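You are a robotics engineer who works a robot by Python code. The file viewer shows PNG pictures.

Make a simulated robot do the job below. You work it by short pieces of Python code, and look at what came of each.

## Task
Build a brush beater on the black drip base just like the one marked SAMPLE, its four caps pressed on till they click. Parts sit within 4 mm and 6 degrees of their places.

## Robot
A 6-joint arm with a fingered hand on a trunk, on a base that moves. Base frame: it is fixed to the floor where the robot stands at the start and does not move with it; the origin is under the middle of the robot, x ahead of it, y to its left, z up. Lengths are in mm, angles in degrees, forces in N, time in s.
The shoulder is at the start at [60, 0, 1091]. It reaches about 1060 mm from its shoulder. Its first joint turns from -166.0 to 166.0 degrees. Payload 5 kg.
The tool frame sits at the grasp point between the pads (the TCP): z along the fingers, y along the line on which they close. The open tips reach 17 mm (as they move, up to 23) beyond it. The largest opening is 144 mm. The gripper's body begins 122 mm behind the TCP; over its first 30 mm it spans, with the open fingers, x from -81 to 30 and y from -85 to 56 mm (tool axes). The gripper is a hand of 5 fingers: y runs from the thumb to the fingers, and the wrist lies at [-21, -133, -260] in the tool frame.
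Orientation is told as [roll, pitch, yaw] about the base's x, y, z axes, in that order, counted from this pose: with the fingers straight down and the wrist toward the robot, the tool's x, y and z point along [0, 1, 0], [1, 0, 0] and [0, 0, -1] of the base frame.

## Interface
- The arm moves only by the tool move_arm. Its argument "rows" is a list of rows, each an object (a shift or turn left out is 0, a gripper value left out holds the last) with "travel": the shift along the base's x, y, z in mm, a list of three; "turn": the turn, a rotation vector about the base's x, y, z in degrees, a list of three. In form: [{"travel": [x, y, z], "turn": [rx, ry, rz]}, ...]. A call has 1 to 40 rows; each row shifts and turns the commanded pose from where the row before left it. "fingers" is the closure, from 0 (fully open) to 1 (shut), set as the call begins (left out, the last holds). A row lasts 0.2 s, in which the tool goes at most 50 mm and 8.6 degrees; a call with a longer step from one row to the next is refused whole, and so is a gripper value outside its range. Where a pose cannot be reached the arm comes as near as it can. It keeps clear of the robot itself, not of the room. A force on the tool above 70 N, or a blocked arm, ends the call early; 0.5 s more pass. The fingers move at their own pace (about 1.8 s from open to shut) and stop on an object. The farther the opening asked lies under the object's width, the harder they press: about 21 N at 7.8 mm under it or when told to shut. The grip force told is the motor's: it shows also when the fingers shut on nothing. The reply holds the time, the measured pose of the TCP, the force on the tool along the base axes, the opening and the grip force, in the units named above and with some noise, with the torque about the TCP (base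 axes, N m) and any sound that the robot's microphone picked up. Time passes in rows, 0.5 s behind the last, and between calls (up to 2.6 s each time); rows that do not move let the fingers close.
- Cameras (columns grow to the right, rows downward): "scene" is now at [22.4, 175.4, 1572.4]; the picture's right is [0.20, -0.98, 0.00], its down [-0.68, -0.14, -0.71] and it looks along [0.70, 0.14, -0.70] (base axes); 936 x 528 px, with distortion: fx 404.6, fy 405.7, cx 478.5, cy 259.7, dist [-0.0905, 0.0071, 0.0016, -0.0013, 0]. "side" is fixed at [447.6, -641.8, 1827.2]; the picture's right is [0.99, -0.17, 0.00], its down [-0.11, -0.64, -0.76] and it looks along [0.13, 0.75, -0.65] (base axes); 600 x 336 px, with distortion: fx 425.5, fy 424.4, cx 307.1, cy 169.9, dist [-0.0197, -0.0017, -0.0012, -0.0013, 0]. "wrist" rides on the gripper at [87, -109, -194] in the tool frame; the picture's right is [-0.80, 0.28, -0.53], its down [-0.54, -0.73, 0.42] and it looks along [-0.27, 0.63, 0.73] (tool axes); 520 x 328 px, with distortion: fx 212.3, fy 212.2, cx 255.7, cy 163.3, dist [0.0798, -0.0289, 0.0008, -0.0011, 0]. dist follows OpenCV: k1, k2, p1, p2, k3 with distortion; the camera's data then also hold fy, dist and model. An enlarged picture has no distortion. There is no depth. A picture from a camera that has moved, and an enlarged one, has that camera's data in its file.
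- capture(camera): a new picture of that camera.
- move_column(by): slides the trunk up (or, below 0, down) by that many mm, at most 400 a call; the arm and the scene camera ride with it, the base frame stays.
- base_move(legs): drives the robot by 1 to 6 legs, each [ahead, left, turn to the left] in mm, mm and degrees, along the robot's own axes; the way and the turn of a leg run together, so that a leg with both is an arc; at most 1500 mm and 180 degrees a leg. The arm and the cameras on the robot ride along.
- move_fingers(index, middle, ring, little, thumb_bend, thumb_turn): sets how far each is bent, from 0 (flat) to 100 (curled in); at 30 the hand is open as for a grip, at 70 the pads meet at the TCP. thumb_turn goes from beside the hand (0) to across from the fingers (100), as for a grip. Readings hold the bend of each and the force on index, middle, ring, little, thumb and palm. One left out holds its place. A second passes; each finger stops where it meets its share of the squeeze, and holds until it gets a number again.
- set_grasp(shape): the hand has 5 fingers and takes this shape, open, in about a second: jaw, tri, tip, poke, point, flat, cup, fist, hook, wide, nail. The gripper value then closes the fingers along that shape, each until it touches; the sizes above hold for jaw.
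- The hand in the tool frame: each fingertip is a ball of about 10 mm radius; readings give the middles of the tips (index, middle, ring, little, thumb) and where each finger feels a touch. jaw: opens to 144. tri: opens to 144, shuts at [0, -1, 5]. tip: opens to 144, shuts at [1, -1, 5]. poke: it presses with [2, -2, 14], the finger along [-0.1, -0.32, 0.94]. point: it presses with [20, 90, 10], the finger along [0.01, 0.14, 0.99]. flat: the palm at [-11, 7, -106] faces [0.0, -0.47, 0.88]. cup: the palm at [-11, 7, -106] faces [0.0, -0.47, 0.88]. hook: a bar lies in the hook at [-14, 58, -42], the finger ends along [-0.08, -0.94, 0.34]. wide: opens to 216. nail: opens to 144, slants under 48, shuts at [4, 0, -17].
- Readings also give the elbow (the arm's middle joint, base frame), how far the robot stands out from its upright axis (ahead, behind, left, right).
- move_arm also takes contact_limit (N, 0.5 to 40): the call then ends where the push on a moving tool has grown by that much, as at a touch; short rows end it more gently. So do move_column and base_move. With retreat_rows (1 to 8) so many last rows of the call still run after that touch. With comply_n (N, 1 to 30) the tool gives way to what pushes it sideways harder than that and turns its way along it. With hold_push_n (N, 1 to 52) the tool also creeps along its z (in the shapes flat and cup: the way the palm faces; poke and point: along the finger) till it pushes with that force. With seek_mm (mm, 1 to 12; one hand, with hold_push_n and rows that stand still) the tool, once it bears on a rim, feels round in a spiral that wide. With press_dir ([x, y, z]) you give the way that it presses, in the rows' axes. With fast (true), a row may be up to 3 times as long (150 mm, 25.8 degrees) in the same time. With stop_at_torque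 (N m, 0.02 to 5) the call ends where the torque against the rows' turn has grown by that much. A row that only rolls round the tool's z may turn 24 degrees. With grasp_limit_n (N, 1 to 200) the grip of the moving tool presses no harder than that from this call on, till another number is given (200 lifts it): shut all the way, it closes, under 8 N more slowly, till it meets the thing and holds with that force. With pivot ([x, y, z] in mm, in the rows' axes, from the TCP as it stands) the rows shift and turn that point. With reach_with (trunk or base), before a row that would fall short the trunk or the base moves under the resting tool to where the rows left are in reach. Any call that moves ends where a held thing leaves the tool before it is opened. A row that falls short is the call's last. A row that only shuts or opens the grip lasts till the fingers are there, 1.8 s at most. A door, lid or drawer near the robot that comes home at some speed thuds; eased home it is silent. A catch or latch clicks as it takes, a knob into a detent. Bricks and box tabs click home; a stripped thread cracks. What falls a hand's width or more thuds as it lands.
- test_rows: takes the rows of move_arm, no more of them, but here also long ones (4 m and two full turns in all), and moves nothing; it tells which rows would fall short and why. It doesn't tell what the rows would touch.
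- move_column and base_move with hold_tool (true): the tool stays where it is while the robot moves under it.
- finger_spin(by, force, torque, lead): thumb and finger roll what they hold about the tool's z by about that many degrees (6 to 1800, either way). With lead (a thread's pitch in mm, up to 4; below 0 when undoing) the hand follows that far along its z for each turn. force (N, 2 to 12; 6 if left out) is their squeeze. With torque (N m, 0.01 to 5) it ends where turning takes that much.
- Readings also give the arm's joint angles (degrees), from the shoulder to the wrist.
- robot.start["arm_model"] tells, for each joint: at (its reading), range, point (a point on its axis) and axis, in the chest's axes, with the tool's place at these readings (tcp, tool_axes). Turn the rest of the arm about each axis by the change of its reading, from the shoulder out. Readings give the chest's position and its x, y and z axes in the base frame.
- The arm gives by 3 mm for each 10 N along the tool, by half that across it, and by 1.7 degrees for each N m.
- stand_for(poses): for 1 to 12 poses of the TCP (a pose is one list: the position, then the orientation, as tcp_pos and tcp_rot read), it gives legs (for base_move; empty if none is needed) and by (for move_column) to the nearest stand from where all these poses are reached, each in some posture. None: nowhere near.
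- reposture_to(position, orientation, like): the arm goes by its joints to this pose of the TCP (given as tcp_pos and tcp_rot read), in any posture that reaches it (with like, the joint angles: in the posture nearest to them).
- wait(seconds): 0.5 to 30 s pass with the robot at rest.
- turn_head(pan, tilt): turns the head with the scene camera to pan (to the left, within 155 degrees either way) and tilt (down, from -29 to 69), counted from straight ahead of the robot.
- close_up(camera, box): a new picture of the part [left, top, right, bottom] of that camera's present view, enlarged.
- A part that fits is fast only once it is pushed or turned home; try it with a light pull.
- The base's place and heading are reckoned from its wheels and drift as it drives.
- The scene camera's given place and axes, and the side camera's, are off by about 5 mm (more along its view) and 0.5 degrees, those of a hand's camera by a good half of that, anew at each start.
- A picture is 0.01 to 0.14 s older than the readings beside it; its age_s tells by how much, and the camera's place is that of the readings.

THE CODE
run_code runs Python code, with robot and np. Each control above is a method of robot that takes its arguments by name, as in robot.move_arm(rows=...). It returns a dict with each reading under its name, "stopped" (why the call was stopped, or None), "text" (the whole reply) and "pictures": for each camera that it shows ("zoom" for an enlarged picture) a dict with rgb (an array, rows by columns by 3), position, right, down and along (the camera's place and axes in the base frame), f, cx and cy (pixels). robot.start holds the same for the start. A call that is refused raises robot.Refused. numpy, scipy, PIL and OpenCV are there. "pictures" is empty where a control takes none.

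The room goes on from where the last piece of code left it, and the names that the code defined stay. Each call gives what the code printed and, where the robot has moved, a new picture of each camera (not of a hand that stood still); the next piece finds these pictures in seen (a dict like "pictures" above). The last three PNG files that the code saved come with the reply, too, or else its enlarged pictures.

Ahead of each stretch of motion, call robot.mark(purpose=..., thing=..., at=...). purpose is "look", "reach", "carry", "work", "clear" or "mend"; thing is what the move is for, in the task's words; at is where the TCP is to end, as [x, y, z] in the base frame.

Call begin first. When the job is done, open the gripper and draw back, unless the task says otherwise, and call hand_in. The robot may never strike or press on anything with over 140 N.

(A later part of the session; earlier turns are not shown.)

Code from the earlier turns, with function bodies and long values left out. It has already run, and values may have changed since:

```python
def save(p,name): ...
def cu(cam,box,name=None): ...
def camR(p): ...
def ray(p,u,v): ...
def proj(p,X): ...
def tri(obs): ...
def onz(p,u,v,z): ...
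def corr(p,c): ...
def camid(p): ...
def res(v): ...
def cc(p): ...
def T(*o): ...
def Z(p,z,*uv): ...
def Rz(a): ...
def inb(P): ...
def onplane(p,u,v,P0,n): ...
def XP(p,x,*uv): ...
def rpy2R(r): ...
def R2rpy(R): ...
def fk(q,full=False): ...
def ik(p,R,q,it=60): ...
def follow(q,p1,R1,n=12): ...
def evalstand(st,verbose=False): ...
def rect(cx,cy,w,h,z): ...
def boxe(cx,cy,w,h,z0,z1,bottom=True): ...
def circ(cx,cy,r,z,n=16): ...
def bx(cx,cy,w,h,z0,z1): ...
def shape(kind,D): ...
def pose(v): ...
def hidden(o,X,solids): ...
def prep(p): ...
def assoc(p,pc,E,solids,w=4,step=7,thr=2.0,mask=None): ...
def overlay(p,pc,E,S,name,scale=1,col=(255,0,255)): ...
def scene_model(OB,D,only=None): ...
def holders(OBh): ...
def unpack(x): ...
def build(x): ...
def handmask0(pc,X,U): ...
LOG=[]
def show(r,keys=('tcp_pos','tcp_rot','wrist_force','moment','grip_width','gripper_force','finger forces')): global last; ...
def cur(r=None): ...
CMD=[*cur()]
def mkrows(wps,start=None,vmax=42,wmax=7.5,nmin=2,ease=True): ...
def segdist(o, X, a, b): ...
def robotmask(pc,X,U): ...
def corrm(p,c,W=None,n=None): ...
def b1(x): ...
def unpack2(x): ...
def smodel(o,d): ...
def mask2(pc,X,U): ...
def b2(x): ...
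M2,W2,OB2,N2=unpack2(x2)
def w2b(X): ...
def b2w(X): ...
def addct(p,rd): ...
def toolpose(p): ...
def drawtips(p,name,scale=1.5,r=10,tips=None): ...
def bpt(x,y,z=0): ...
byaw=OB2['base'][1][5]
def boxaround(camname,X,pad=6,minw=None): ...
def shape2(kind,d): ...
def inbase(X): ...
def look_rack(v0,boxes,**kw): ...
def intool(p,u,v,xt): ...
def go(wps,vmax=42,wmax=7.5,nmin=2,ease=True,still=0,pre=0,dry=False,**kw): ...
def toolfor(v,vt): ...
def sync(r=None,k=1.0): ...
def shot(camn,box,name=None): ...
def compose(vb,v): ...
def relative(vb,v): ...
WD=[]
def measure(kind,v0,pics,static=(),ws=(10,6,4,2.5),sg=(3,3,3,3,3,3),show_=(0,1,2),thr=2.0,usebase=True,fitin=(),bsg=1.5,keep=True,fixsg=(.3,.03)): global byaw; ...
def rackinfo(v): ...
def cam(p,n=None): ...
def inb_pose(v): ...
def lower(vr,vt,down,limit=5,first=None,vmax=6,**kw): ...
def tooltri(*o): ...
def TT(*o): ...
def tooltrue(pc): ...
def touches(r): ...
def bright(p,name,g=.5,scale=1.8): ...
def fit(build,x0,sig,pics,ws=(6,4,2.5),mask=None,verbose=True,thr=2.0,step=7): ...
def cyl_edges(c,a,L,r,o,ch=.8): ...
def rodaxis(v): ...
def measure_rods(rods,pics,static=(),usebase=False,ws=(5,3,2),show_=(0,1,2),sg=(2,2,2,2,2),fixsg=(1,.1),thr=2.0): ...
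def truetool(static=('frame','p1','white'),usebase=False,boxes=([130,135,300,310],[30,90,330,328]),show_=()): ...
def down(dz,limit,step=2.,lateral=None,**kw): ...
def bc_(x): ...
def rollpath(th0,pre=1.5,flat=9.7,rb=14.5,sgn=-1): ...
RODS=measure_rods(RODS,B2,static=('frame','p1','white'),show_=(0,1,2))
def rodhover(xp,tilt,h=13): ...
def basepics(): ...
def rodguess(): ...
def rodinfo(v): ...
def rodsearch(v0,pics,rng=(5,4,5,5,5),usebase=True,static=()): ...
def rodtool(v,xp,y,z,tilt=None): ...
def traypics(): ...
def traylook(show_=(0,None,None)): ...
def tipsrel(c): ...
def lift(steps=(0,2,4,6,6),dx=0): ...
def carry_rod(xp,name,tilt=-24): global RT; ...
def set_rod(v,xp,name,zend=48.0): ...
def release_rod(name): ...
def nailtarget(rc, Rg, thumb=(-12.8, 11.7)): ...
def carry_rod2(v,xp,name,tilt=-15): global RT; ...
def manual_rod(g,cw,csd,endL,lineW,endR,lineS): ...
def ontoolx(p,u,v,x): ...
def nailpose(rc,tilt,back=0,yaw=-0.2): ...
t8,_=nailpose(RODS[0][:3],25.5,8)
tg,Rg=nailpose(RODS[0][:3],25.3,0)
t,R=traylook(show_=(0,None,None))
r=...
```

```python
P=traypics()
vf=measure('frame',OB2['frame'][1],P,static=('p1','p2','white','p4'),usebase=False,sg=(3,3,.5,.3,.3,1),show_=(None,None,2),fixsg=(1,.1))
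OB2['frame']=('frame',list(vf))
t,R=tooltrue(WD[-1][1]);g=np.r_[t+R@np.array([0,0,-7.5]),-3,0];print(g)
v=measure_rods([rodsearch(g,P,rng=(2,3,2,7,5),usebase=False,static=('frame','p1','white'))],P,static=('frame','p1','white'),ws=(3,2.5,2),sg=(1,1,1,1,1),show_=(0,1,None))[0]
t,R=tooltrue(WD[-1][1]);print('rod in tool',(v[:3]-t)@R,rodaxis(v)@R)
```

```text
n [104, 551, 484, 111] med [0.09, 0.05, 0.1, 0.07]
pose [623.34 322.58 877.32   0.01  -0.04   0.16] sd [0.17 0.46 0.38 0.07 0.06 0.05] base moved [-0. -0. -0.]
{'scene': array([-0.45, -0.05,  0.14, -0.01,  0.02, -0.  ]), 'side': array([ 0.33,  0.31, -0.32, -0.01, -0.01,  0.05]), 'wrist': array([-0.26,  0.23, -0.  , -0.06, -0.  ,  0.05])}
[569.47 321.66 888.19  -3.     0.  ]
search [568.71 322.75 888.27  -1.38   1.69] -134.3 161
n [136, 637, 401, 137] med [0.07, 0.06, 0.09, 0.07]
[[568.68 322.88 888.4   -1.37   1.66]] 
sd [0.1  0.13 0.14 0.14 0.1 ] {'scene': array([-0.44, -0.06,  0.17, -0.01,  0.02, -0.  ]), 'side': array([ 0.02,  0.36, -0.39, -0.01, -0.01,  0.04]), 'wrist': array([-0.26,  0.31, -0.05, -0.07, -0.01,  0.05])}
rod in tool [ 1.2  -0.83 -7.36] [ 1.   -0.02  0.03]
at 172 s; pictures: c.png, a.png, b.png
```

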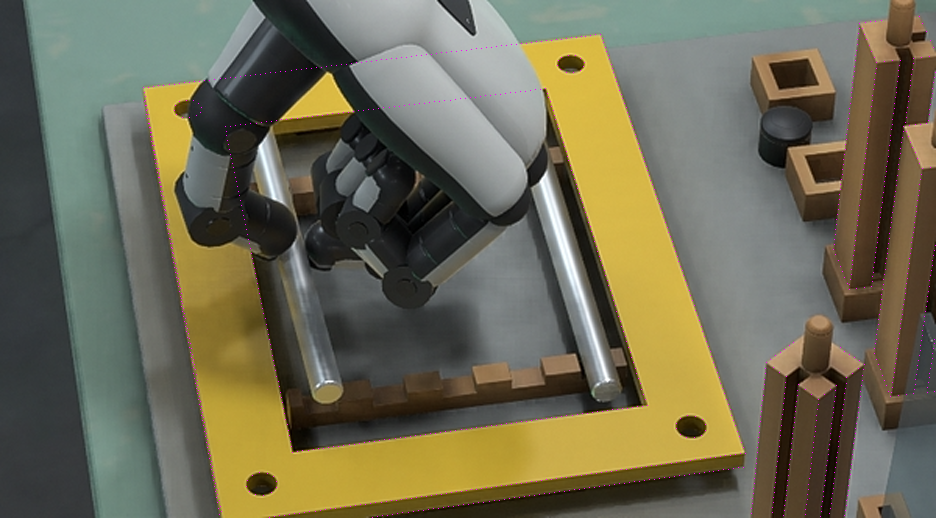

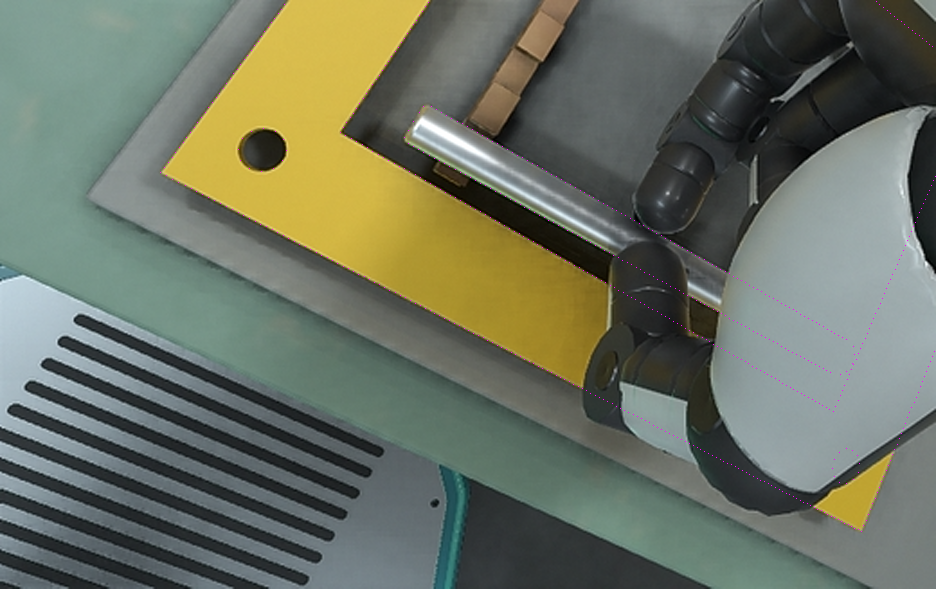

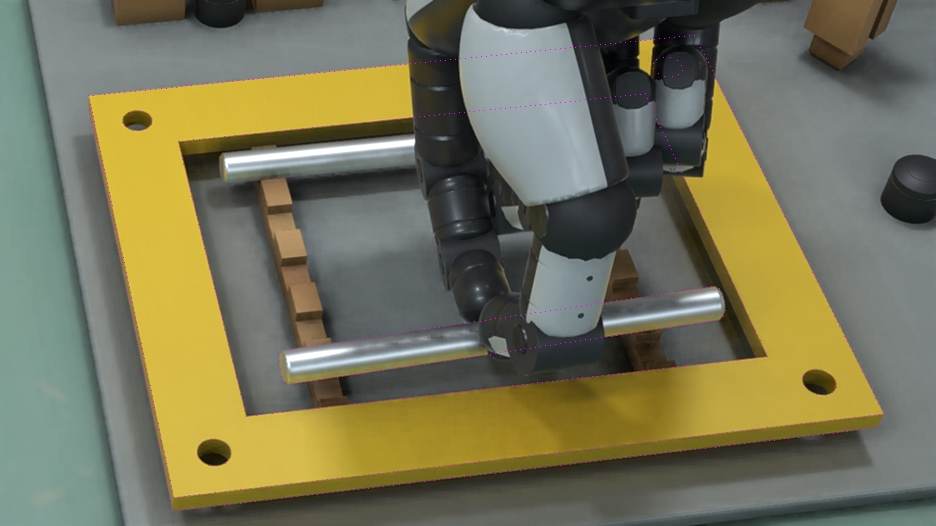

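```python
t,R=tooltrue(WD[-1][1]);CMD[:]=[w2b(t),R];RT=(v[:3]-t)@R
Rg=rpy2R([0,-15,byaw]);tg=w2b(bpt(-26.3,0,80))-Rg@RT;p0=CMD[0].copy()
robot.mark(purpose='carry',thing='fourth rod',at=tg.tolist())
wp=[(p0+[8,10,36],[0,22,0]),([612,480,975],[0,6,.5]),([630,620,975],[0,-11,1]),(tg,Rg)]
r=go(wp,vmax=36,still=1);print(r['fingertips'],r['joint angles'])
P=basepics();measure_rods([],P,usebase=True,show_=());t,R=tooltrue(WD[-1][1]);g=np.r_[t+R@RT,-7,byaw]
v=measure_rods([rodsearch(g,P,rng=(1.5,2,1.5,12,6))],P,usebase=True,ws=(3,2.5,2),sg=(1,1,1,1,1),show_=(0,1,None))[0];rodinfo(v)
t,R=tooltrue(WD[-1][1]);print('rod in tool',(v[:3]-t)@R,rodaxis(v)@R)
```

```text
t 175.6 stop: None tcp_pos=[632.7, 729.6, 949.4] tcp_rot=[0.0, -14.6, 1.2] wrist_force=[-0.3, 0.7, -1.6] moment=[0.0, 0.0, 0.01] grip_width=5.8 gripper_force=6.4 finger forces=[5.0, 0.0, 0.1, 0.0, 5.2, 0.0]
   >> ['touch: [[-1.5, 6.1, -8.0], -, -, -, [-2.1, -6.7, -6.8]]', "joints allow a turn about the tool's z of: [180.0, -30.0]"]
   cmd [631.97 730.37 948.36] [  0.   -15.     1.02] err [ 0.46 -1.16  0.21] [0.   0.37 0.17] rows 16
[[4.8, 13.0, -16.2], [-12.3, -2.1, -83.8], [-35.2, -6.0, -93.1], [-52.9, -8.0, -99.9], [3.0, -13.8, -17.5]] [-51.8, -3.3, 0.0, 117.2, -72.9, 52.7, 73.0]
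n [267, 302, 28, 264] med [0.31, 0.17, 0.15, 0.26]
[] 
sd  {'scene': array([-0.07,  0.02, -0.03,  0.  ,  0.02,  0.  ]), 'side': array([-0.34,  0.34, -0.19,  0.  ,  0.02, -0.02]), 'wrist': array([ 1.21,  0.63,  0.52,  0.03,  0.04, -0.21])}
search [626.58 732.23 953.53  -9.24  -1.  ] -93.0 100
n [312, 315, 28, 298] med [0.35, 0.19, 0.15, 0.3]
[[626.93 732.24 953.81  -9.15  -1.04]] 
sd [0.47 0.23 0.56 0.43 0.41] {'scene': array([-0.07,  0.02, -0.03,  0.  ,  0.02,  0.  ]), 'side': array([-0.26,  0.35, -0.14,  0.  ,  0.03, -0.02]), 'wrist': array([ 1.19,  0.59,  0.48,  0.05,  0.03, -0.22])}
centre [-23.56   0.19  78.64] left end [-20.76  78.13  66.08] right end [-26.37 -77.76  91.2 ]
rod in tool [ 1.32  0.57 -5.86] [ 0.99 -0.01  0.16]
at 176 s; pictures: scene, wrist, side, a.png, b.png
```

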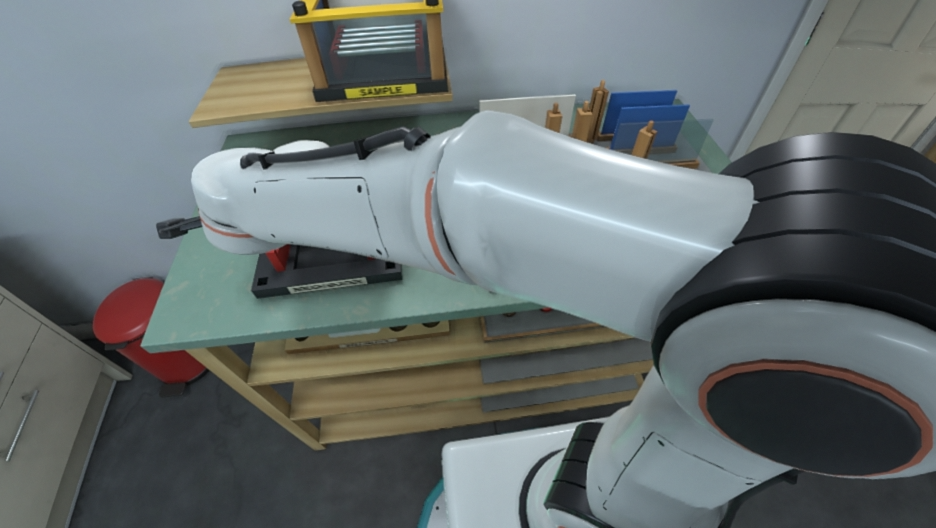

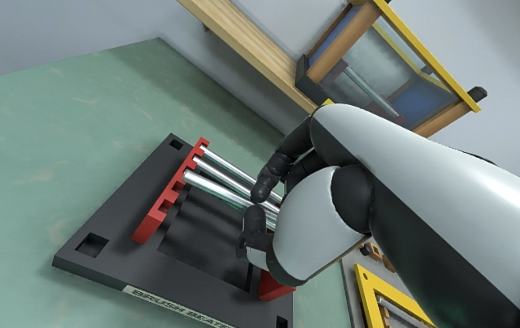

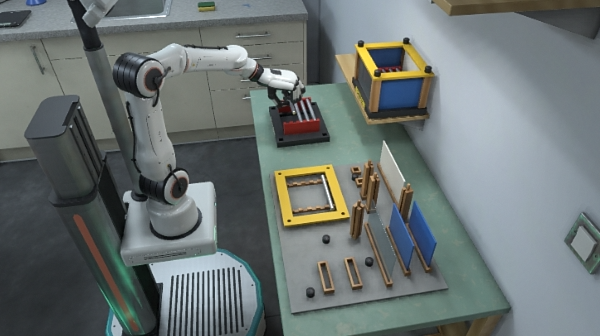

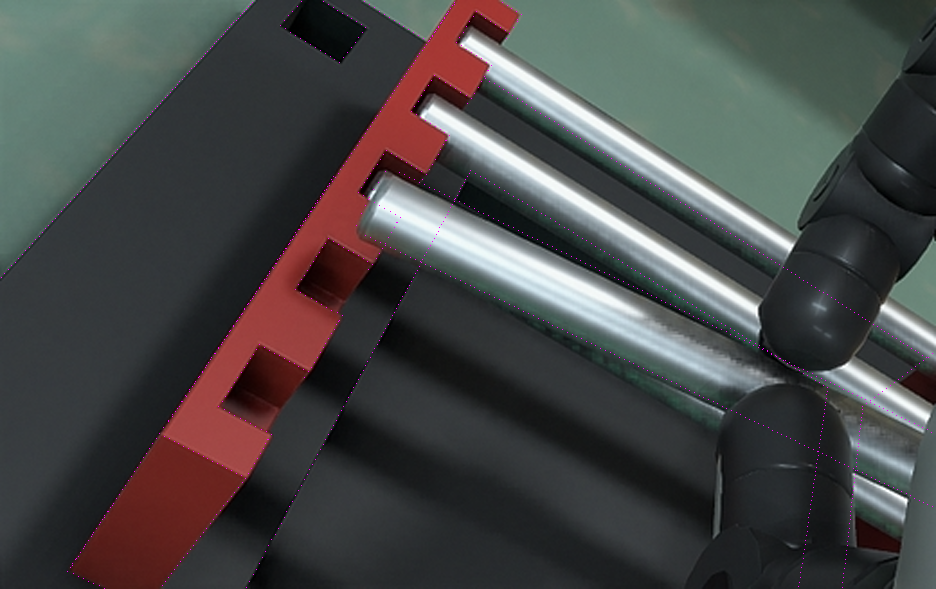

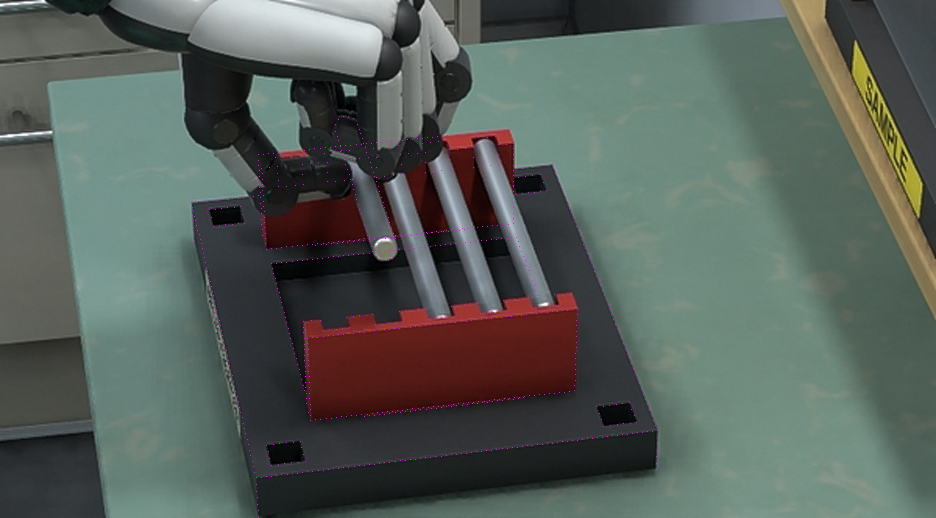

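```python
t,R=tooltrue(WD[-1][1]);CMD[:]=[w2b(t),R]
RTn=(RT+np.array([1.32,.57,-5.86]))/2;c=t+R@RTn;print(inbase(c))
Rg=Rz(2.0)@R;tg=w2b(bpt(-26.2,0.0,63))-Rg@RTn
robot.mark(purpose='carry',thing='fourth rod',at=tg.tolist())
r=go([(tg+[0,0,9],Rg),(tg,Rg)],vmax=4,wmax=2,ease=False,contact_limit=3);print(r['fingertips'])
P=basepics();measure_rods([],P,usebase=True,show_=());t,R=tooltrue(WD[-1][1]);print(inbase(t+R@RTn))
a=shot('wrist',[150,150,230,205],'a.png');b=shot('side',[275,85,335,135],'b.png')
```

```text
[-24.42   0.13  79.19]
t 177.0 stop: None tcp_pos=[631.2, 730.9, 930.7] tcp_rot=[0.3, -14.7, 2.9] wrist_force=[0.4, -0.3, -0.9] moment=[0.0, -0.01, 0.01] grip_width=4.6 gripper_force=7.2 finger forces=[5.1, 0.0, 0.1, 0.1, 5.0, 0.1]
   >> ['touch: [[-0.9, 6.9, -6.7], -, -, -, [-1.9, -4.3, -7.2]]', "joints allow a turn about the tool's z of: [180.0, -30.0]"]
   cmd [631.2  730.37 931.89] [  0.07 -14.64   2.95] err [-0.09 -0.03 -1.06] [ 0.24 -0.01 -0.03] rows 5
[[3.5, 13.6, -14.7], [-12.3, -2.1, -83.8], [-35.2, -6.0, -93.1], [-52.9, -8.0, -99.9], [2.7, -12.9, -17.8]]
n [230, 282, 19, 237] med [0.34, 0.16, 0.16, 0.21]
[] 
sd  {'scene': array([-0.06,  0.04, -0.02,  0.  ,  0.01,  0.01]), 'side': array([-0.28,  0.37, -0.17,  0.  ,  0.02, -0.02]), 'wrist': array([ 1.32, -0.16,  1.29, -0.03,  0.16, -0.07])}
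[-25.64   0.44  62.98]
at 177 s; pictures: scene, wrist, side, a.png, b.png
```

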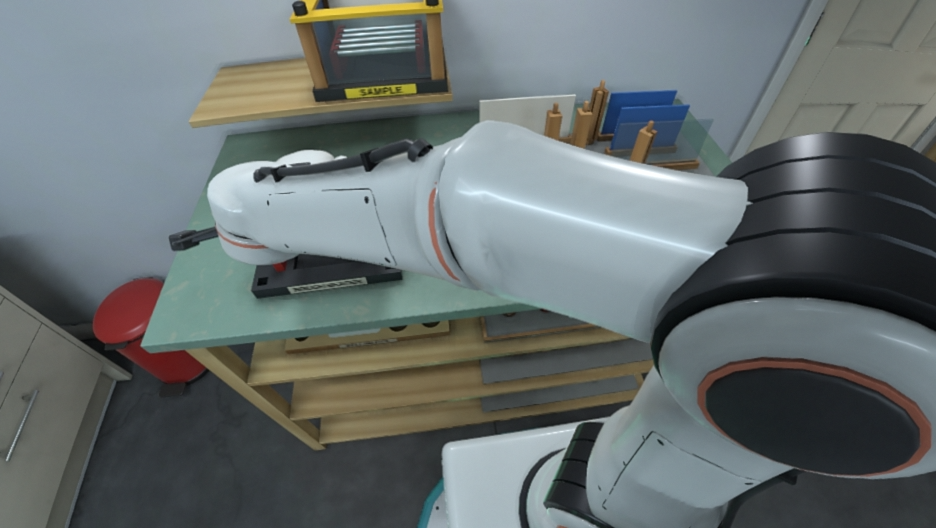

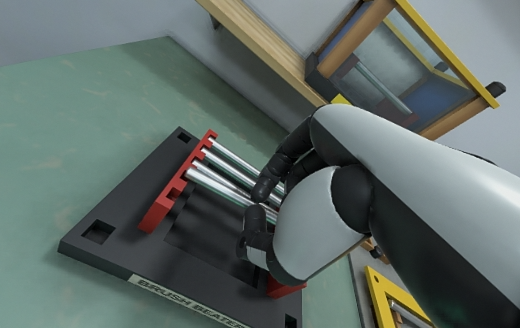

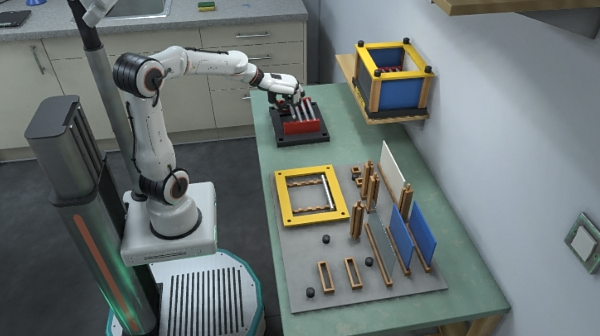

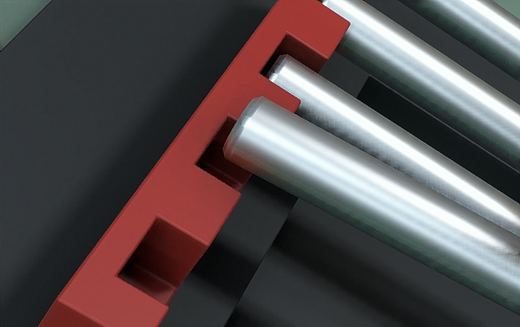

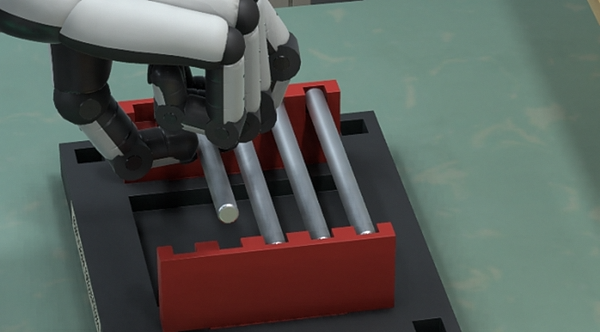

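```python
P=[a,b]+P
for tl in(-3,-6):
    g=np.r_[t+R@RTn,tl,byaw]
    v=measure_rods([rodsearch(g,P,rng=(1.2,1.5,1.2,2,3))],P,usebase=True,ws=(3,2.5,2),sg=(.7,1,.7,1,1),show_=(0,1,None))[0];rodinfo(v)
t,R=tooltrue(WD[-1][1]);print('rod in tool',(v[:3]-t)@R,rodaxis(v)@R)
```

```text
search [625.22 731.99 939.34  -5.     0.21] -141.7 163
n [267, 308, 268, 297, 19, 263] med [0.63, 0.19, 0.37, 0.19, 0.15, 0.41]
[[625.15 731.98 939.79  -4.82   0.08]] 
sd [0.26 0.1  0.34 0.36 0.31] {'scene': array([-0.06,  0.04, -0.02,  0.  ,  0.01,  0.01]), 'side': array([-0.71,  0.63, -0.7 ,  0.01,  0.02, -0.03]), 'wrist': array([ 1.66, -0.07,  1.22, -0.03,  0.23, -0.08])}
centre [-25.35  -0.04  64.62] left end [-24.05  78.67  57.99] right end [-26.64 -78.75  71.26]
search [625.55 731.74 939.24  -6.06  -0.41] -145.0 163
n [261, 307, 268, 297, 19, 263] med [0.57, 0.2, 0.44, 0.2, 0.15, 0.49]
[[625.4  731.17 939.79  -5.62  -0.43]] 
sd [0.27 0.12 0.34 0.28 0.28] {'scene': array([-0.06,  0.04, -0.02,  0.  ,  0.01,  0.01]), 'side': array([-0.72,  0.64, -0.7 ,  0.01,  0.02, -0.04]), 'wrist': array([ 2.  ,  0.02,  1.22, -0.05,  0.31, -0.09])}
centre [-25.11  -0.85  64.62] left end [-23.12  77.75  56.88] right end [-27.1  -79.44  72.36]
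rod in tool [-0.1   0.61 -8.58] [0.99 0.03 0.11]
at 177 s; pictures: a.png, b.png
```

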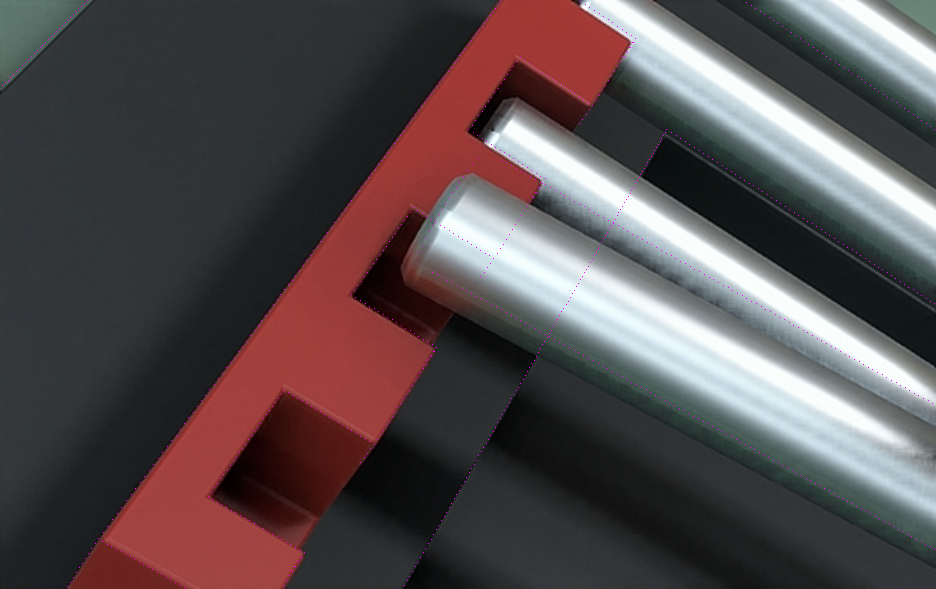

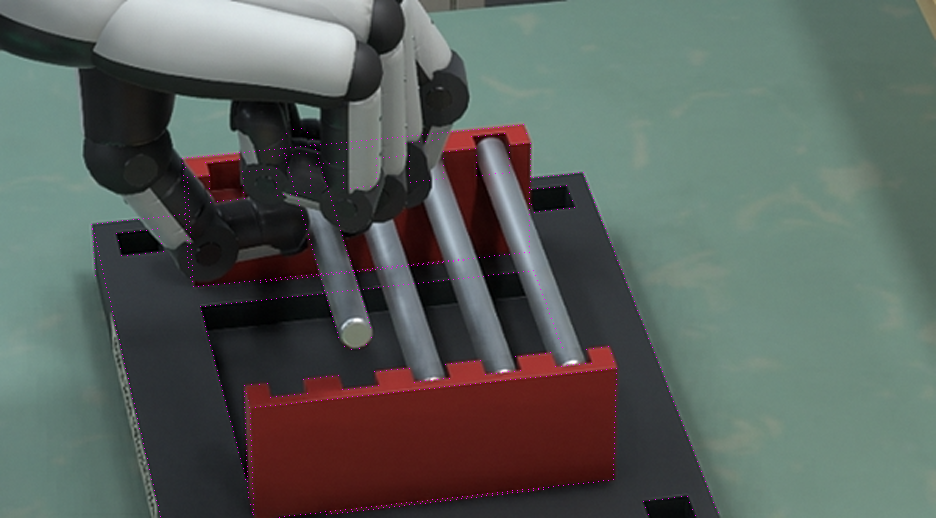

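```python
CMD[:]=[w2b(t),R];RTn=np.array([0.6,0.4,-7.6]);c=t+R@RTn;print(inbase(c))
Rg=Rz(1.7)@R;tg=w2b(c+[-1.6,0.2,0])-Rg@RTn
robot.mark(purpose='carry',thing='fourth rod',at=(tg-[0,0,7]).tolist())
r=go([(tg+[0,0,.3],Rg),(tg-[0,0,6],Rg)],vmax=2.5,wmax=1,ease=False,contact_limit=3);print(r['fingertips'])
a=shot('wrist',[150,150,230,205],'a.png');b=shot('side',[275,85,335,135],'b.png')
```

```text
[-25.1   -0.14  63.63]
t 178.4 stop: None tcp_pos=[629.6, 731.6, 926.3] tcp_rot=[0.1, -14.6, 4.6] wrist_force=[-1.0, 0.6, 0.1] moment=[0.0, 0.0, 0.02] grip_width=4.9 gripper_force=7.4 finger forces=[5.4, 0.0, 0.0, 0.0, 5.4, 0.1]
   >> ['touch: [[-1.3, 6.8, -7.1], -, -, -, [-2.1, -4.6, -8.1]]', "joints allow a turn about the tool's z of: [180.0, -20.0]"]
   cmd [630.38 731.16 925.42] [  0.3  -14.31   4.42] err [-1.02  0.16  1.05] [-0.18 -0.3   0.1 ] rows 5
[[3.5, 13.6, -14.7], [-12.3, -2.1, -83.8], [-35.2, -6.0, -93.1], [-52.9, -8.0, -99.9], [2.3, -13.8, -18.9]]
at 178 s; pictures: scene, wrist, side, a.png, b.png
```

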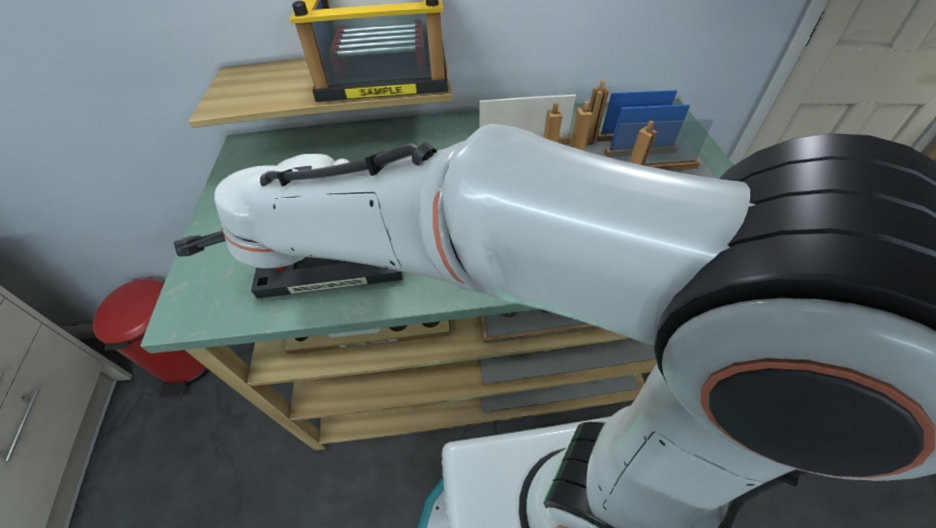

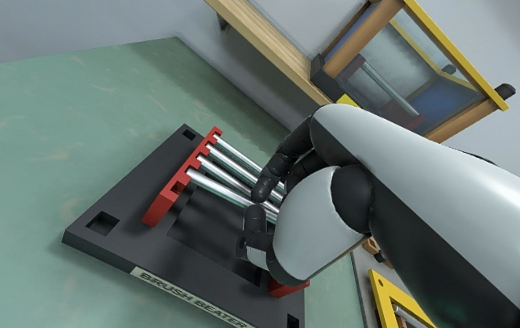

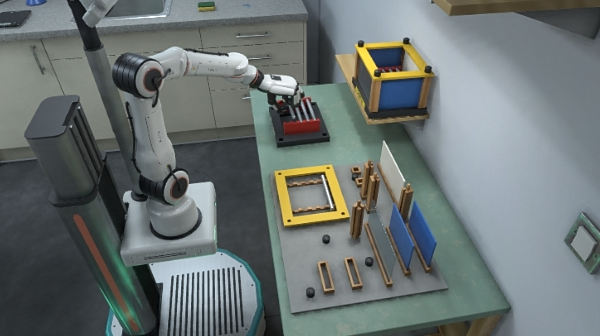

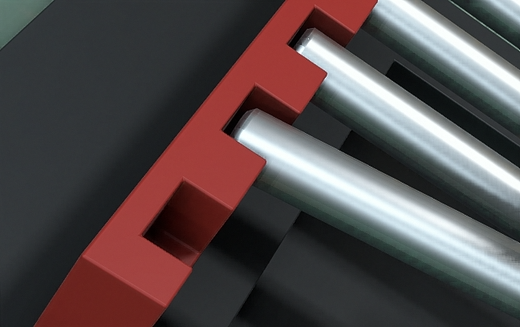

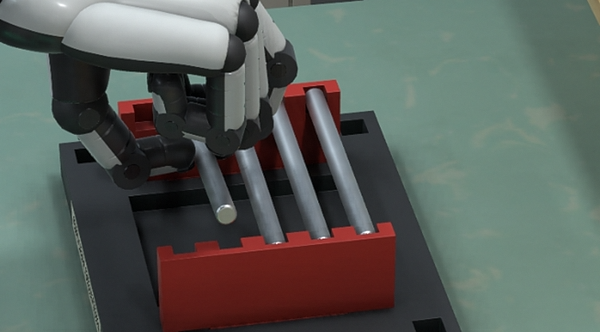

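```python
P=[a,b]+basepics();measure_rods([],P,usebase=True,show_=());t,R=tooltrue(WD[-1][1]);print(inbase(t+R@RTn))
g=np.r_[bpt(-26.5,0,58),-9.5,byaw-.5]
v=measure_rods([rodsearch(g,P,rng=(1.2,1.2,1.2,1.5,1.5))],P,usebase=True,ws=(3,2.5,2),sg=(.5,1,.7,.7,.7),show_=(0,1,None))[0];rodinfo(v)
```

```text
n [227, 279, 218, 279, 18, 234] med [0.41, 0.19, 0.26, 0.18, 0.16, 0.31]
[] 
sd  {'scene': array([-0.06,  0.02, -0.03,  0.  ,  0.01,  0.  ]), 'side': array([-0.57,  0.62, -0.66,  0.01,  0.03, -0.04]), 'wrist': array([ 1.07, -0.67, -0.3 , -0.04, -0.03, -0.12])}
[-27.1    0.38  58.7 ]
search [623.99 732.56 932.43 -10.27   0.33] -132.6 142
n [299, 296, 258, 291, 18, 259] med [0.31, 0.17, 0.2, 0.18, 0.16, 0.28]
[[623.83 732.94 932.16  -9.98   0.32]] 
sd [0.21 0.77 0.31 0.26 0.23] {'scene': array([-0.06,  0.02, -0.03,  0.  ,  0.01,  0.  ]), 'side': array([-0.64,  0.61, -0.7 ,  0.02,  0.03, -0.04]), 'wrist': array([ 0.98, -0.61, -0.35, -0.06, -0.06, -0.12])}
centre [-26.64   0.94  56.99] left end [-25.69  78.74  43.3 ] right end [-27.6  -76.85  70.68]
at 178 s; pictures: a.png, b.png
```

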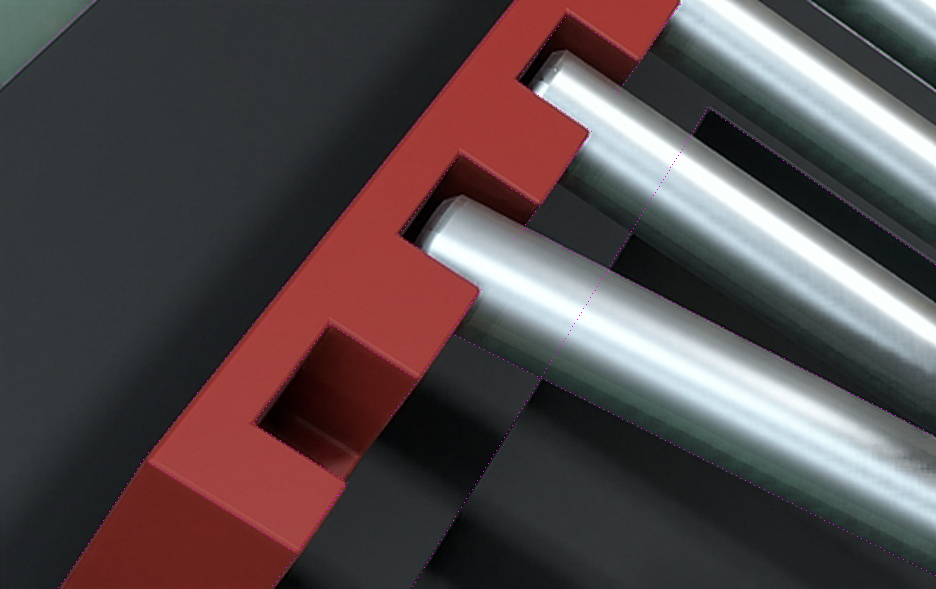

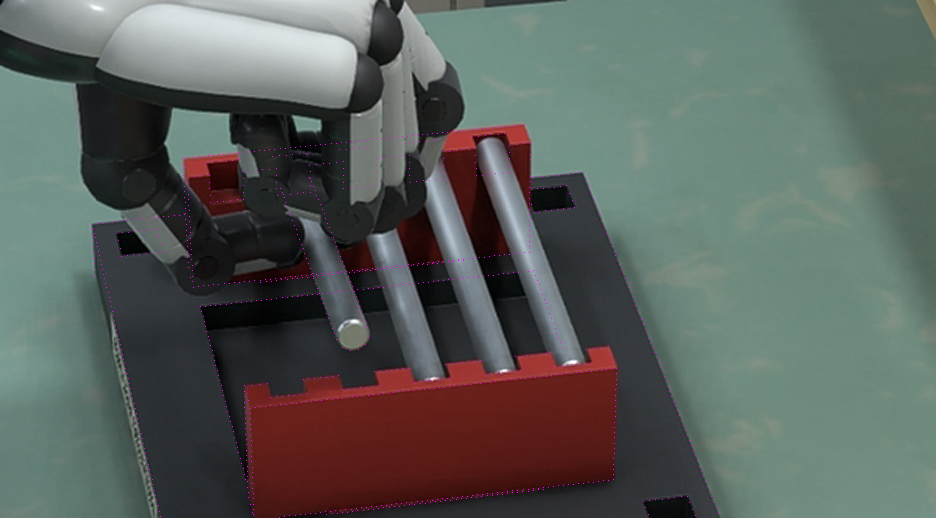

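```python
CMD[:]=[w2b(t),R];c=t+R@RTn
R1=Rz(-1.2)@R;R2=Rz(-2.2)@R
w1=w2b(c+[.6,-.3,-6])-R1@RTn;w2=w2b(c+[.6,-.3,-11.8])-R2@RTn
robot.mark(purpose='carry',thing='fourth rod',at=w2.tolist())
r=go([(w1,R1),(w2,R2)],vmax=2.2,wmax=1,ease=False,contact_limit=3);print(r['fingertips'])
a=shot('wrist',[150,150,230,205],'a.png');b=shot('side',[275,85,335,135],'b.png')
```

```text
t 180.0 stop: None tcp_pos=[631.1, 729.7, 914.0] tcp_rot=[0.0, -14.5, 2.8] wrist_force=[-0.4, -0.2, 0.1] moment=[0.0, -0.03, -0.01] grip_width=5.2 gripper_force=6.8 finger forces=[5.3, 0.0, 0.0, 0.0, 5.0, 0.0]
   >> ['touch: [[-0.9, 5.5, -8.2], -, -, -, [-1.8, -4.8, -7.1]]', "joints allow a turn about the tool's z of: [180.0, -30.0]"]
   cmd [630.58 731.06 914.7 ] [  0.03 -14.62   2.23] err [ 0.11 -1.86  0.06] [-0.12  0.12  0.52] rows 6
[[4.0, 12.5, -15.3], [-12.3, -2.1, -83.8], [-35.2, -6.0, -93.1], [-52.9, -8.0, -99.9], [2.3, -13.8, -18.9]]
at 180 s; pictures: scene, wrist, side, a.png, b.png
```

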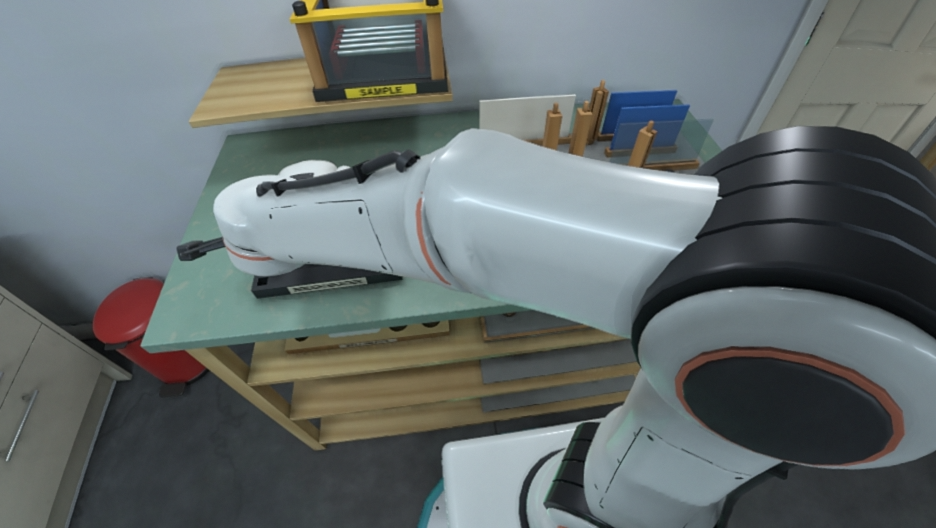

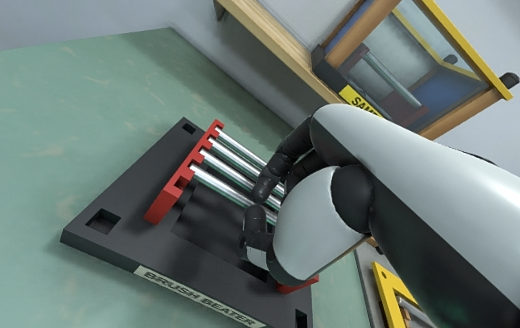

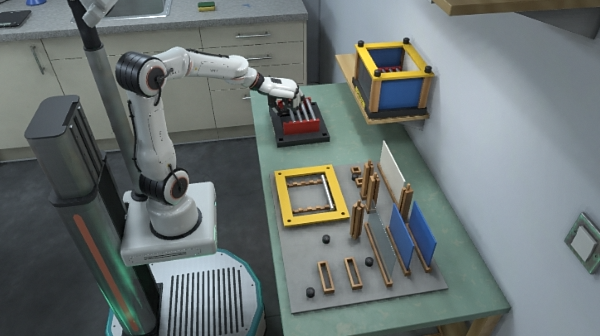

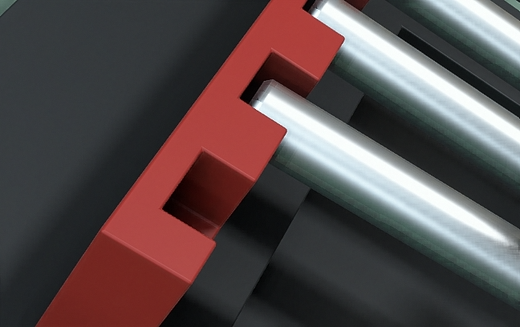

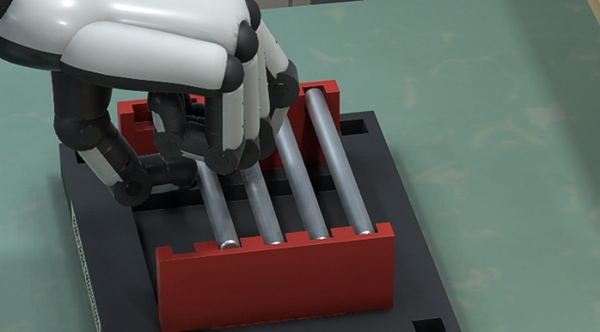

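```python
fr=OB2['frame'][1];rail=np.array([fr[0]-84.3,fr[1],877.3-4]);print(rail)
p0=CMD[0].copy()
for tl in(0,4,8):
    tg=w2b(rail+[0,0,5])
    wp=[(p0+[-4,0,16],None),(p0+[-12,-25,55],[0,-10,1]),([580,500,965],[0,0,0]),(tg+[4,15,45],[0,tl,0]),(tg,[0,tl,0]),(tg+[24,0,3],[0,tl,0])]
    go(wp,dry=True)
q=np.array(last['joint angles'],float)
```

```text
[539.04 322.58 873.3 ]
15 would fall short: row 9, 10, 11, 12, 13 (row 9: the arm would meet the robot's body; short by 23.0 mm and 0.0 degrees; another posture of the arm reaches the last pose; with reach_with the robot looks for a place from which the rows are in reach)
fingertips at the last pose, as now bent (base frame): [[580.0, 325.0, 896.0], [564.0, 309.0, 964.0], [561.0, 286.0, 974.0], [559.0, 269.0, 981.0], [553.0, 324.0, 899.0]]
15 would fall short: row 9, 10, 11, 12, 13 (row 9: the arm would meet the robot's body; short by 16.0 mm and 0.0 degrees; another posture of the arm reaches the last pose; with reach_with the robot looks for a place from which the rows are in reach)
fingertips at the last pose, as now bent (base frame): [[581.0, 325.0, 895.0], [570.0, 309.0, 964.0], [567.0, 286.0, 974.0], [566.0, 269.0, 981.0], [554.0, 324.0, 900.0]]
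15 would fall short: row 9, 10, 11, 12, 13 (row 9: the arm would meet the robot's body; short by 5.0 mm and 0.0 degrees; another posture of the arm reaches the last pose; with reach_with the robot looks for a place from which the rows are in reach)
fingertips at the last pose, as now bent (base frame): [[582.0, 325.0, 894.0], [575.0, 309.0, 963.0], [574.0, 286.0, 974.0], [573.0, 269.0, 981.0], [556.0, 324.0, 900.0]]
at 180 s; pictures: scene, wrist, side
```

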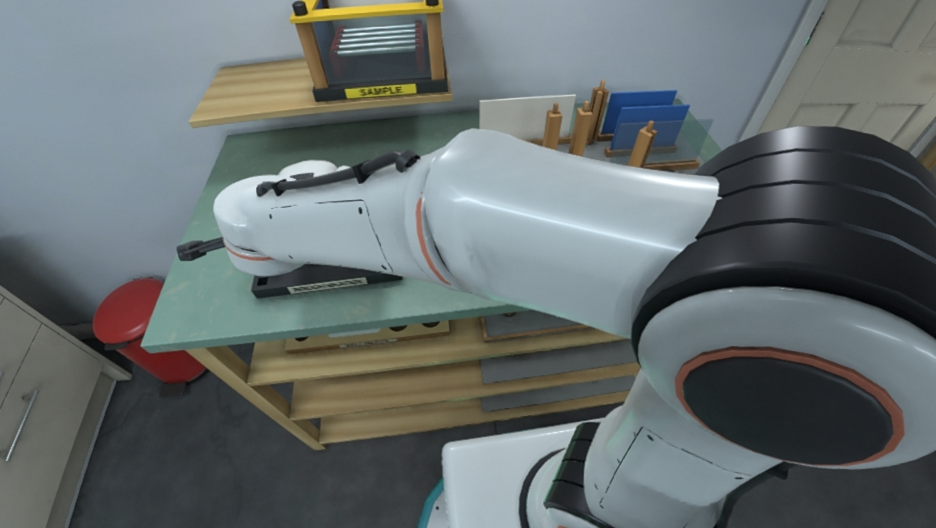

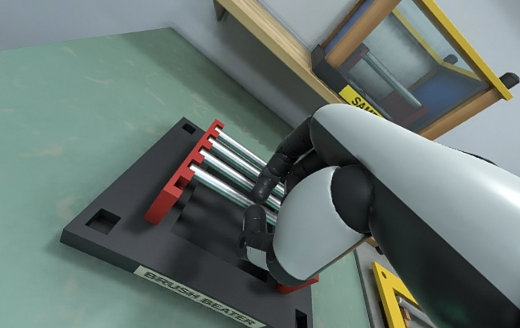

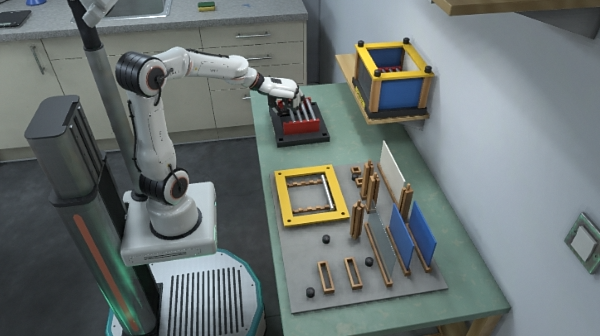

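```python
for tl in(11,13,15):
    Rg=rpy2R([0,tl,0]);tg=w2b(rail+[0,0,1])-Rg@[0,0,5]
    wp=[(p0+[-4,0,16],None),(p0+[-12,-25,55],[0,-10,1]),([590,500,965],[0,8,0]),(tg+[12,15,45],[0,tl,0]),(tg,[0,tl,0]),(tg+[24,0,3],[0,tl,0]),(tg+[24,0,35],[0,tl,0]),([680,322,905],[0,-4,0]),([686,322,877],[0,-4,0])]
    go(wp,dry=True)
for r in LOG:
    if r.get('shape')=='tip': print(r['time_s'],r['tcp_pos'],r['tcp_rot'],r['grip_width'],r['gripper_force'],r['fingertips'][0],r['fingertips'][4],[l for l in r['text'].split('\n') if l.startswith('touch')])
```

```text
19 every row is in reach
fingertips at the last pose, as now bent (base frame): [[697.0, 325.0, 892.0], [676.0, 309.0, 959.0], [672.0, 286.0, 968.0], [670.0, 269.0, 975.0], [669.0, 324.0, 893.0]]
19 every row is in reach
fingertips at the last pose, as now bent (base frame): [[697.0, 325.0, 892.0], [676.0, 309.0, 959.0], [672.0, 286.0, 969.0], [670.0, 269.0, 975.0], [670.0, 324.0, 893.0]]
19 every row is in reach
fingertips at the last pose, as now bent (base frame): [[697.0, 325.0, 892.0], [676.0, 309.0, 959.0], [672.0, 286.0, 969.0], [670.0, 269.0, 975.0], [669.0, 324.0, 893.0]]
52.7 [632.1, 320.0, 904.9] [0.2, -0.1, -0.3] 137.6 0.0 [0.6, 78.0, 6.2] [0.5, -81.0, 3.4] []
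56.7 [633.0, 320.8, 895.7] [0.2, -0.1, -0.3] 9.8 0.0 [1.5, 14.6, 5.9] [-0.3, -16.5, 3.9] []
58.8 [631.4, 320.6, 887.7] [0.2, 0.1, 0.3] 7.6 0.1 [1.0, 14.0, 6.1] [-0.2, -15.7, 3.6] ['touch: [[5.1, 22.4, 11.7], -, -, -, [4.6, -24.4, 12.1]]']
60.3 [631.9, 321.6, 888.0] [0.2, 0.1, 0.3] 3.8 5.1 [1.4, 6.6, 4.4] [0.0, -9.3, 3.0] ['touch: [-, -, -, -, [1.3, -2.9, 9.7]]']
61.0 [632.5, 321.9, 887.6] [0.2, 0.2, 0.3] 7.8 0.0 [1.7, 12.8, 4.9] [-0.2, -15.2, 3.8] []
63.0 [631.4, 321.7, 886.2] [0.2, 0.1, 0.3] 7.7 0.1 [1.7, 12.8, 4.9] [-0.2, -15.2, 3.8] ['touch: [[4.8, 20.8, 10.2], -, -, -, [4.1, -21.5, 9.6]]']
63.7 [630.9, 321.1, 891.0] [0.2, 0.1, 0.3] 7.7 0.1 [0.4, 15.6, 5.2] [0.4, -16.6, 4.0] ['touch: [[5.2, 23.2, 15.2], -, -, -, -]']
64.4 [631.2, 319.6, 889.1] [0.2, 0.1, 0.3] 2.6 0.0 [1.3, 12.4, 6.0] [0.3, -13.2, 5.9] []
66.6 [632.1, 321.1, 884.2] [0.2, 0.0, 0.3] 7.0 0.1 [1.6, 11.8, 6.6] [-0.3, -15.1, 3.8] ['touch: [[4.5, 15.9, 10.0], -, -, -, [0.0, -6.3, 10.5]]']
68.1 [631.2, 321.3, 883.5] [0.1, 0.1, 0.3] 6.3 5.1 [2.0, 10.2, 5.2] [0.0, -13.8, 4.0] ['touch: [[2.0, 4.9, 9.2], -, -, -, [0.8, -7.5, 10.3]]']
69.5 [631.8, 320.7, 892.8] [0.2, 0.1, 0.3] 0.1 10.0 [1.8, 8.0, 5.6] [0.7, -10.8, 5.0] []
70.4 [630.7, 322.7, 904.1] [0.1, 0.1, -0.4] 25.4 0.1 [0.8, 24.0, 6.5] [0.3, -25.2, 3.7] []
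102.9 [655.1, 320.0, 920.9] [0.0, -13.3, -0.3] 135.9 0.1 [-0.6, 74.4, 5.6] [1.2, -80.0, 3.9] []
105.8 [655.1, 320.0, 921.0] [0.0, -13.4, -0.3] 11.8 0.0 [1.7, 15.5, 6.9] [-0.2, -17.3, 4.1] []
106.7 [655.1, 320.4, 893.4] [0.0, -13.3, -0.3] 11.9 0.0 [1.7, 15.5, 6.9] [-0.2, -17.3, 4.1] []
108.8 [654.5, 319.8, 880.4] [0.0, -13.3, -0.4] 12.1 0.1 [1.1, 15.9, 6.3] [-0.2, -17.3, 4.1] ['touch: [[2.4, 5.8, 7.2], -, -, -, -]']
109.9 [654.5, 319.8, 880.4] [0.0, -13.3, -0.4] 9.6 7.8 [1.9, 14.6, 4.6] [-0.4, -12.5, 4.9] ['touch: [[1.7, 6.1, 6.9], -, -, -, [1.2, -5.5, 6.0]]']
111.5 [655.6, 320.6, 898.5] [0.0, -13.4, -0.4] 8.7 7.8 [1.2, 13.4, 5.7] [-0.4, -12.5, 4.9] ['touch: [[1.1, 6.1, 6.5], -, -, -, [0.7, -4.1, 6.1]]']
115.7 [703.9, 732.0, 946.6] [-0.1, -12.7, 1.0] 8.7 8.1 [1.2, 13.4, 5.7] [-0.4, -12.5, 4.9] ['touch: [[1.3, 6.1, 7.0], -, -, -, [-0.6, -4.9, 5.6]]']
118.5 [703.5, 732.1, 928.3] [0.4, -12.8, 0.3] 8.8 8.4 [0.7, 13.6, 5.0] [-0.4, -12.5, 4.9] ['touch: [[1.8, 5.9, 7.5], -, -, -, [0.2, -5.0, 6.4]]']
119.2 [703.7, 732.1, 928.6] [0.4, -12.8, 0.3] 10.0 0.1 [1.0, 15.6, 5.0] [0.1, -15.1, 3.6] ['touch: [[1.4, 5.5, 8.3], -, -, -, [-0.2, -4.6, 6.9]]']
122.4 [619.8, 317.9, 906.5] [0.3, 27.3, -0.1] 13.6 0.1 [0.8, 16.0, 6.2] [0.5, -17.4, 3.9] []
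124.8 [618.0, 320.1, 883.8] [0.3, 27.2, -0.1] 11.4 0.1 [0.8, 16.0, 6.2] [0.1, -18.7, 4.6] ['touch: [-, -, -, -, [-0.2, -12.7, 13.2]]']
125.7 [619.2, 321.0, 883.9] [0.2, 27.2, -0.1] 7.1 8.1 [1.8, 11.5, 4.9] [0.0, -14.7, 3.9] ['touch: [[1.7, 4.7, 7.2], -, -, -, [-0.2, -8.3, 7.8]]']
127.2 [623.6, 321.7, 900.5] [0.2, 27.1, -0.1] 8.4 8.1 [3.1, 10.5, 4.7] [0.0, -14.7, 3.9] ['touch: [[0.3, 4.9, 6.8], -, -, -, [0.1, -6.9, 5.6]]']
131.4 [678.6, 734.0, 942.9] [-0.4, -24.4, 0.9] 6.0 8.0 [1.6, 11.9, 5.8] [-0.6, -14.9, 3.4] ['touch: [[1.3, 4.6, 7.8], -, -, -, [0.3, -6.4, 5.9]]']
132.9 [678.7, 732.8, 931.4] [1.0, -24.0, 0.0] 5.9 7.9 [1.6, 11.9, 5.8] [-0.1, -13.8, 4.0] ['touch: [[0.7, 5.4, 6.3], -, -, -, [-0.3, -5.7, 7.6]]']
134.2 [678.1, 733.8, 931.4] [1.0, -24.0, 0.0] 10.7 0.0 [0.6, 16.1, 5.8] [0.0, -16.6, 4.1] []
137.5 [609.6, 320.5, 901.0] [0.0, 15.0, -0.3] 10.7 0.0 [0.6, 16.1, 5.8] [0.0, -16.6, 4.1] []
139.9 [609.9, 321.8, 881.2] [-0.4, 17.4, -0.4] 14.0 0.1 [0.4, 14.4, 4.8] [0.1, -18.0, 3.4] ['touch: [-, -, -, -, [0.8, -10.8, 9.9]]']
141.8 [610.1, 322.1, 881.5] [-0.4, 17.4, -0.4] 3.4 8.4 [1.9, 9.4, 5.7] [0.0, -16.5, 4.1] ['touch: [[2.6, 2.5, 8.0], -, -, -, [-0.7, -7.4, 8.1]]']
143.3 [607.3, 322.3, 891.8] [-0.4, 17.4, -0.4] 0.0 3.4 [1.7, 7.7, 5.8] [-0.1, -10.7, 3.5] []
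144.2 [608.0, 323.6, 914.9] [-0.1, 13.2, -0.4] 27.4 0.0 [0.1, 22.9, 5.7] [-0.3, -24.9, 3.9] []
at 180 s; pictures: scene, wrist, side
```

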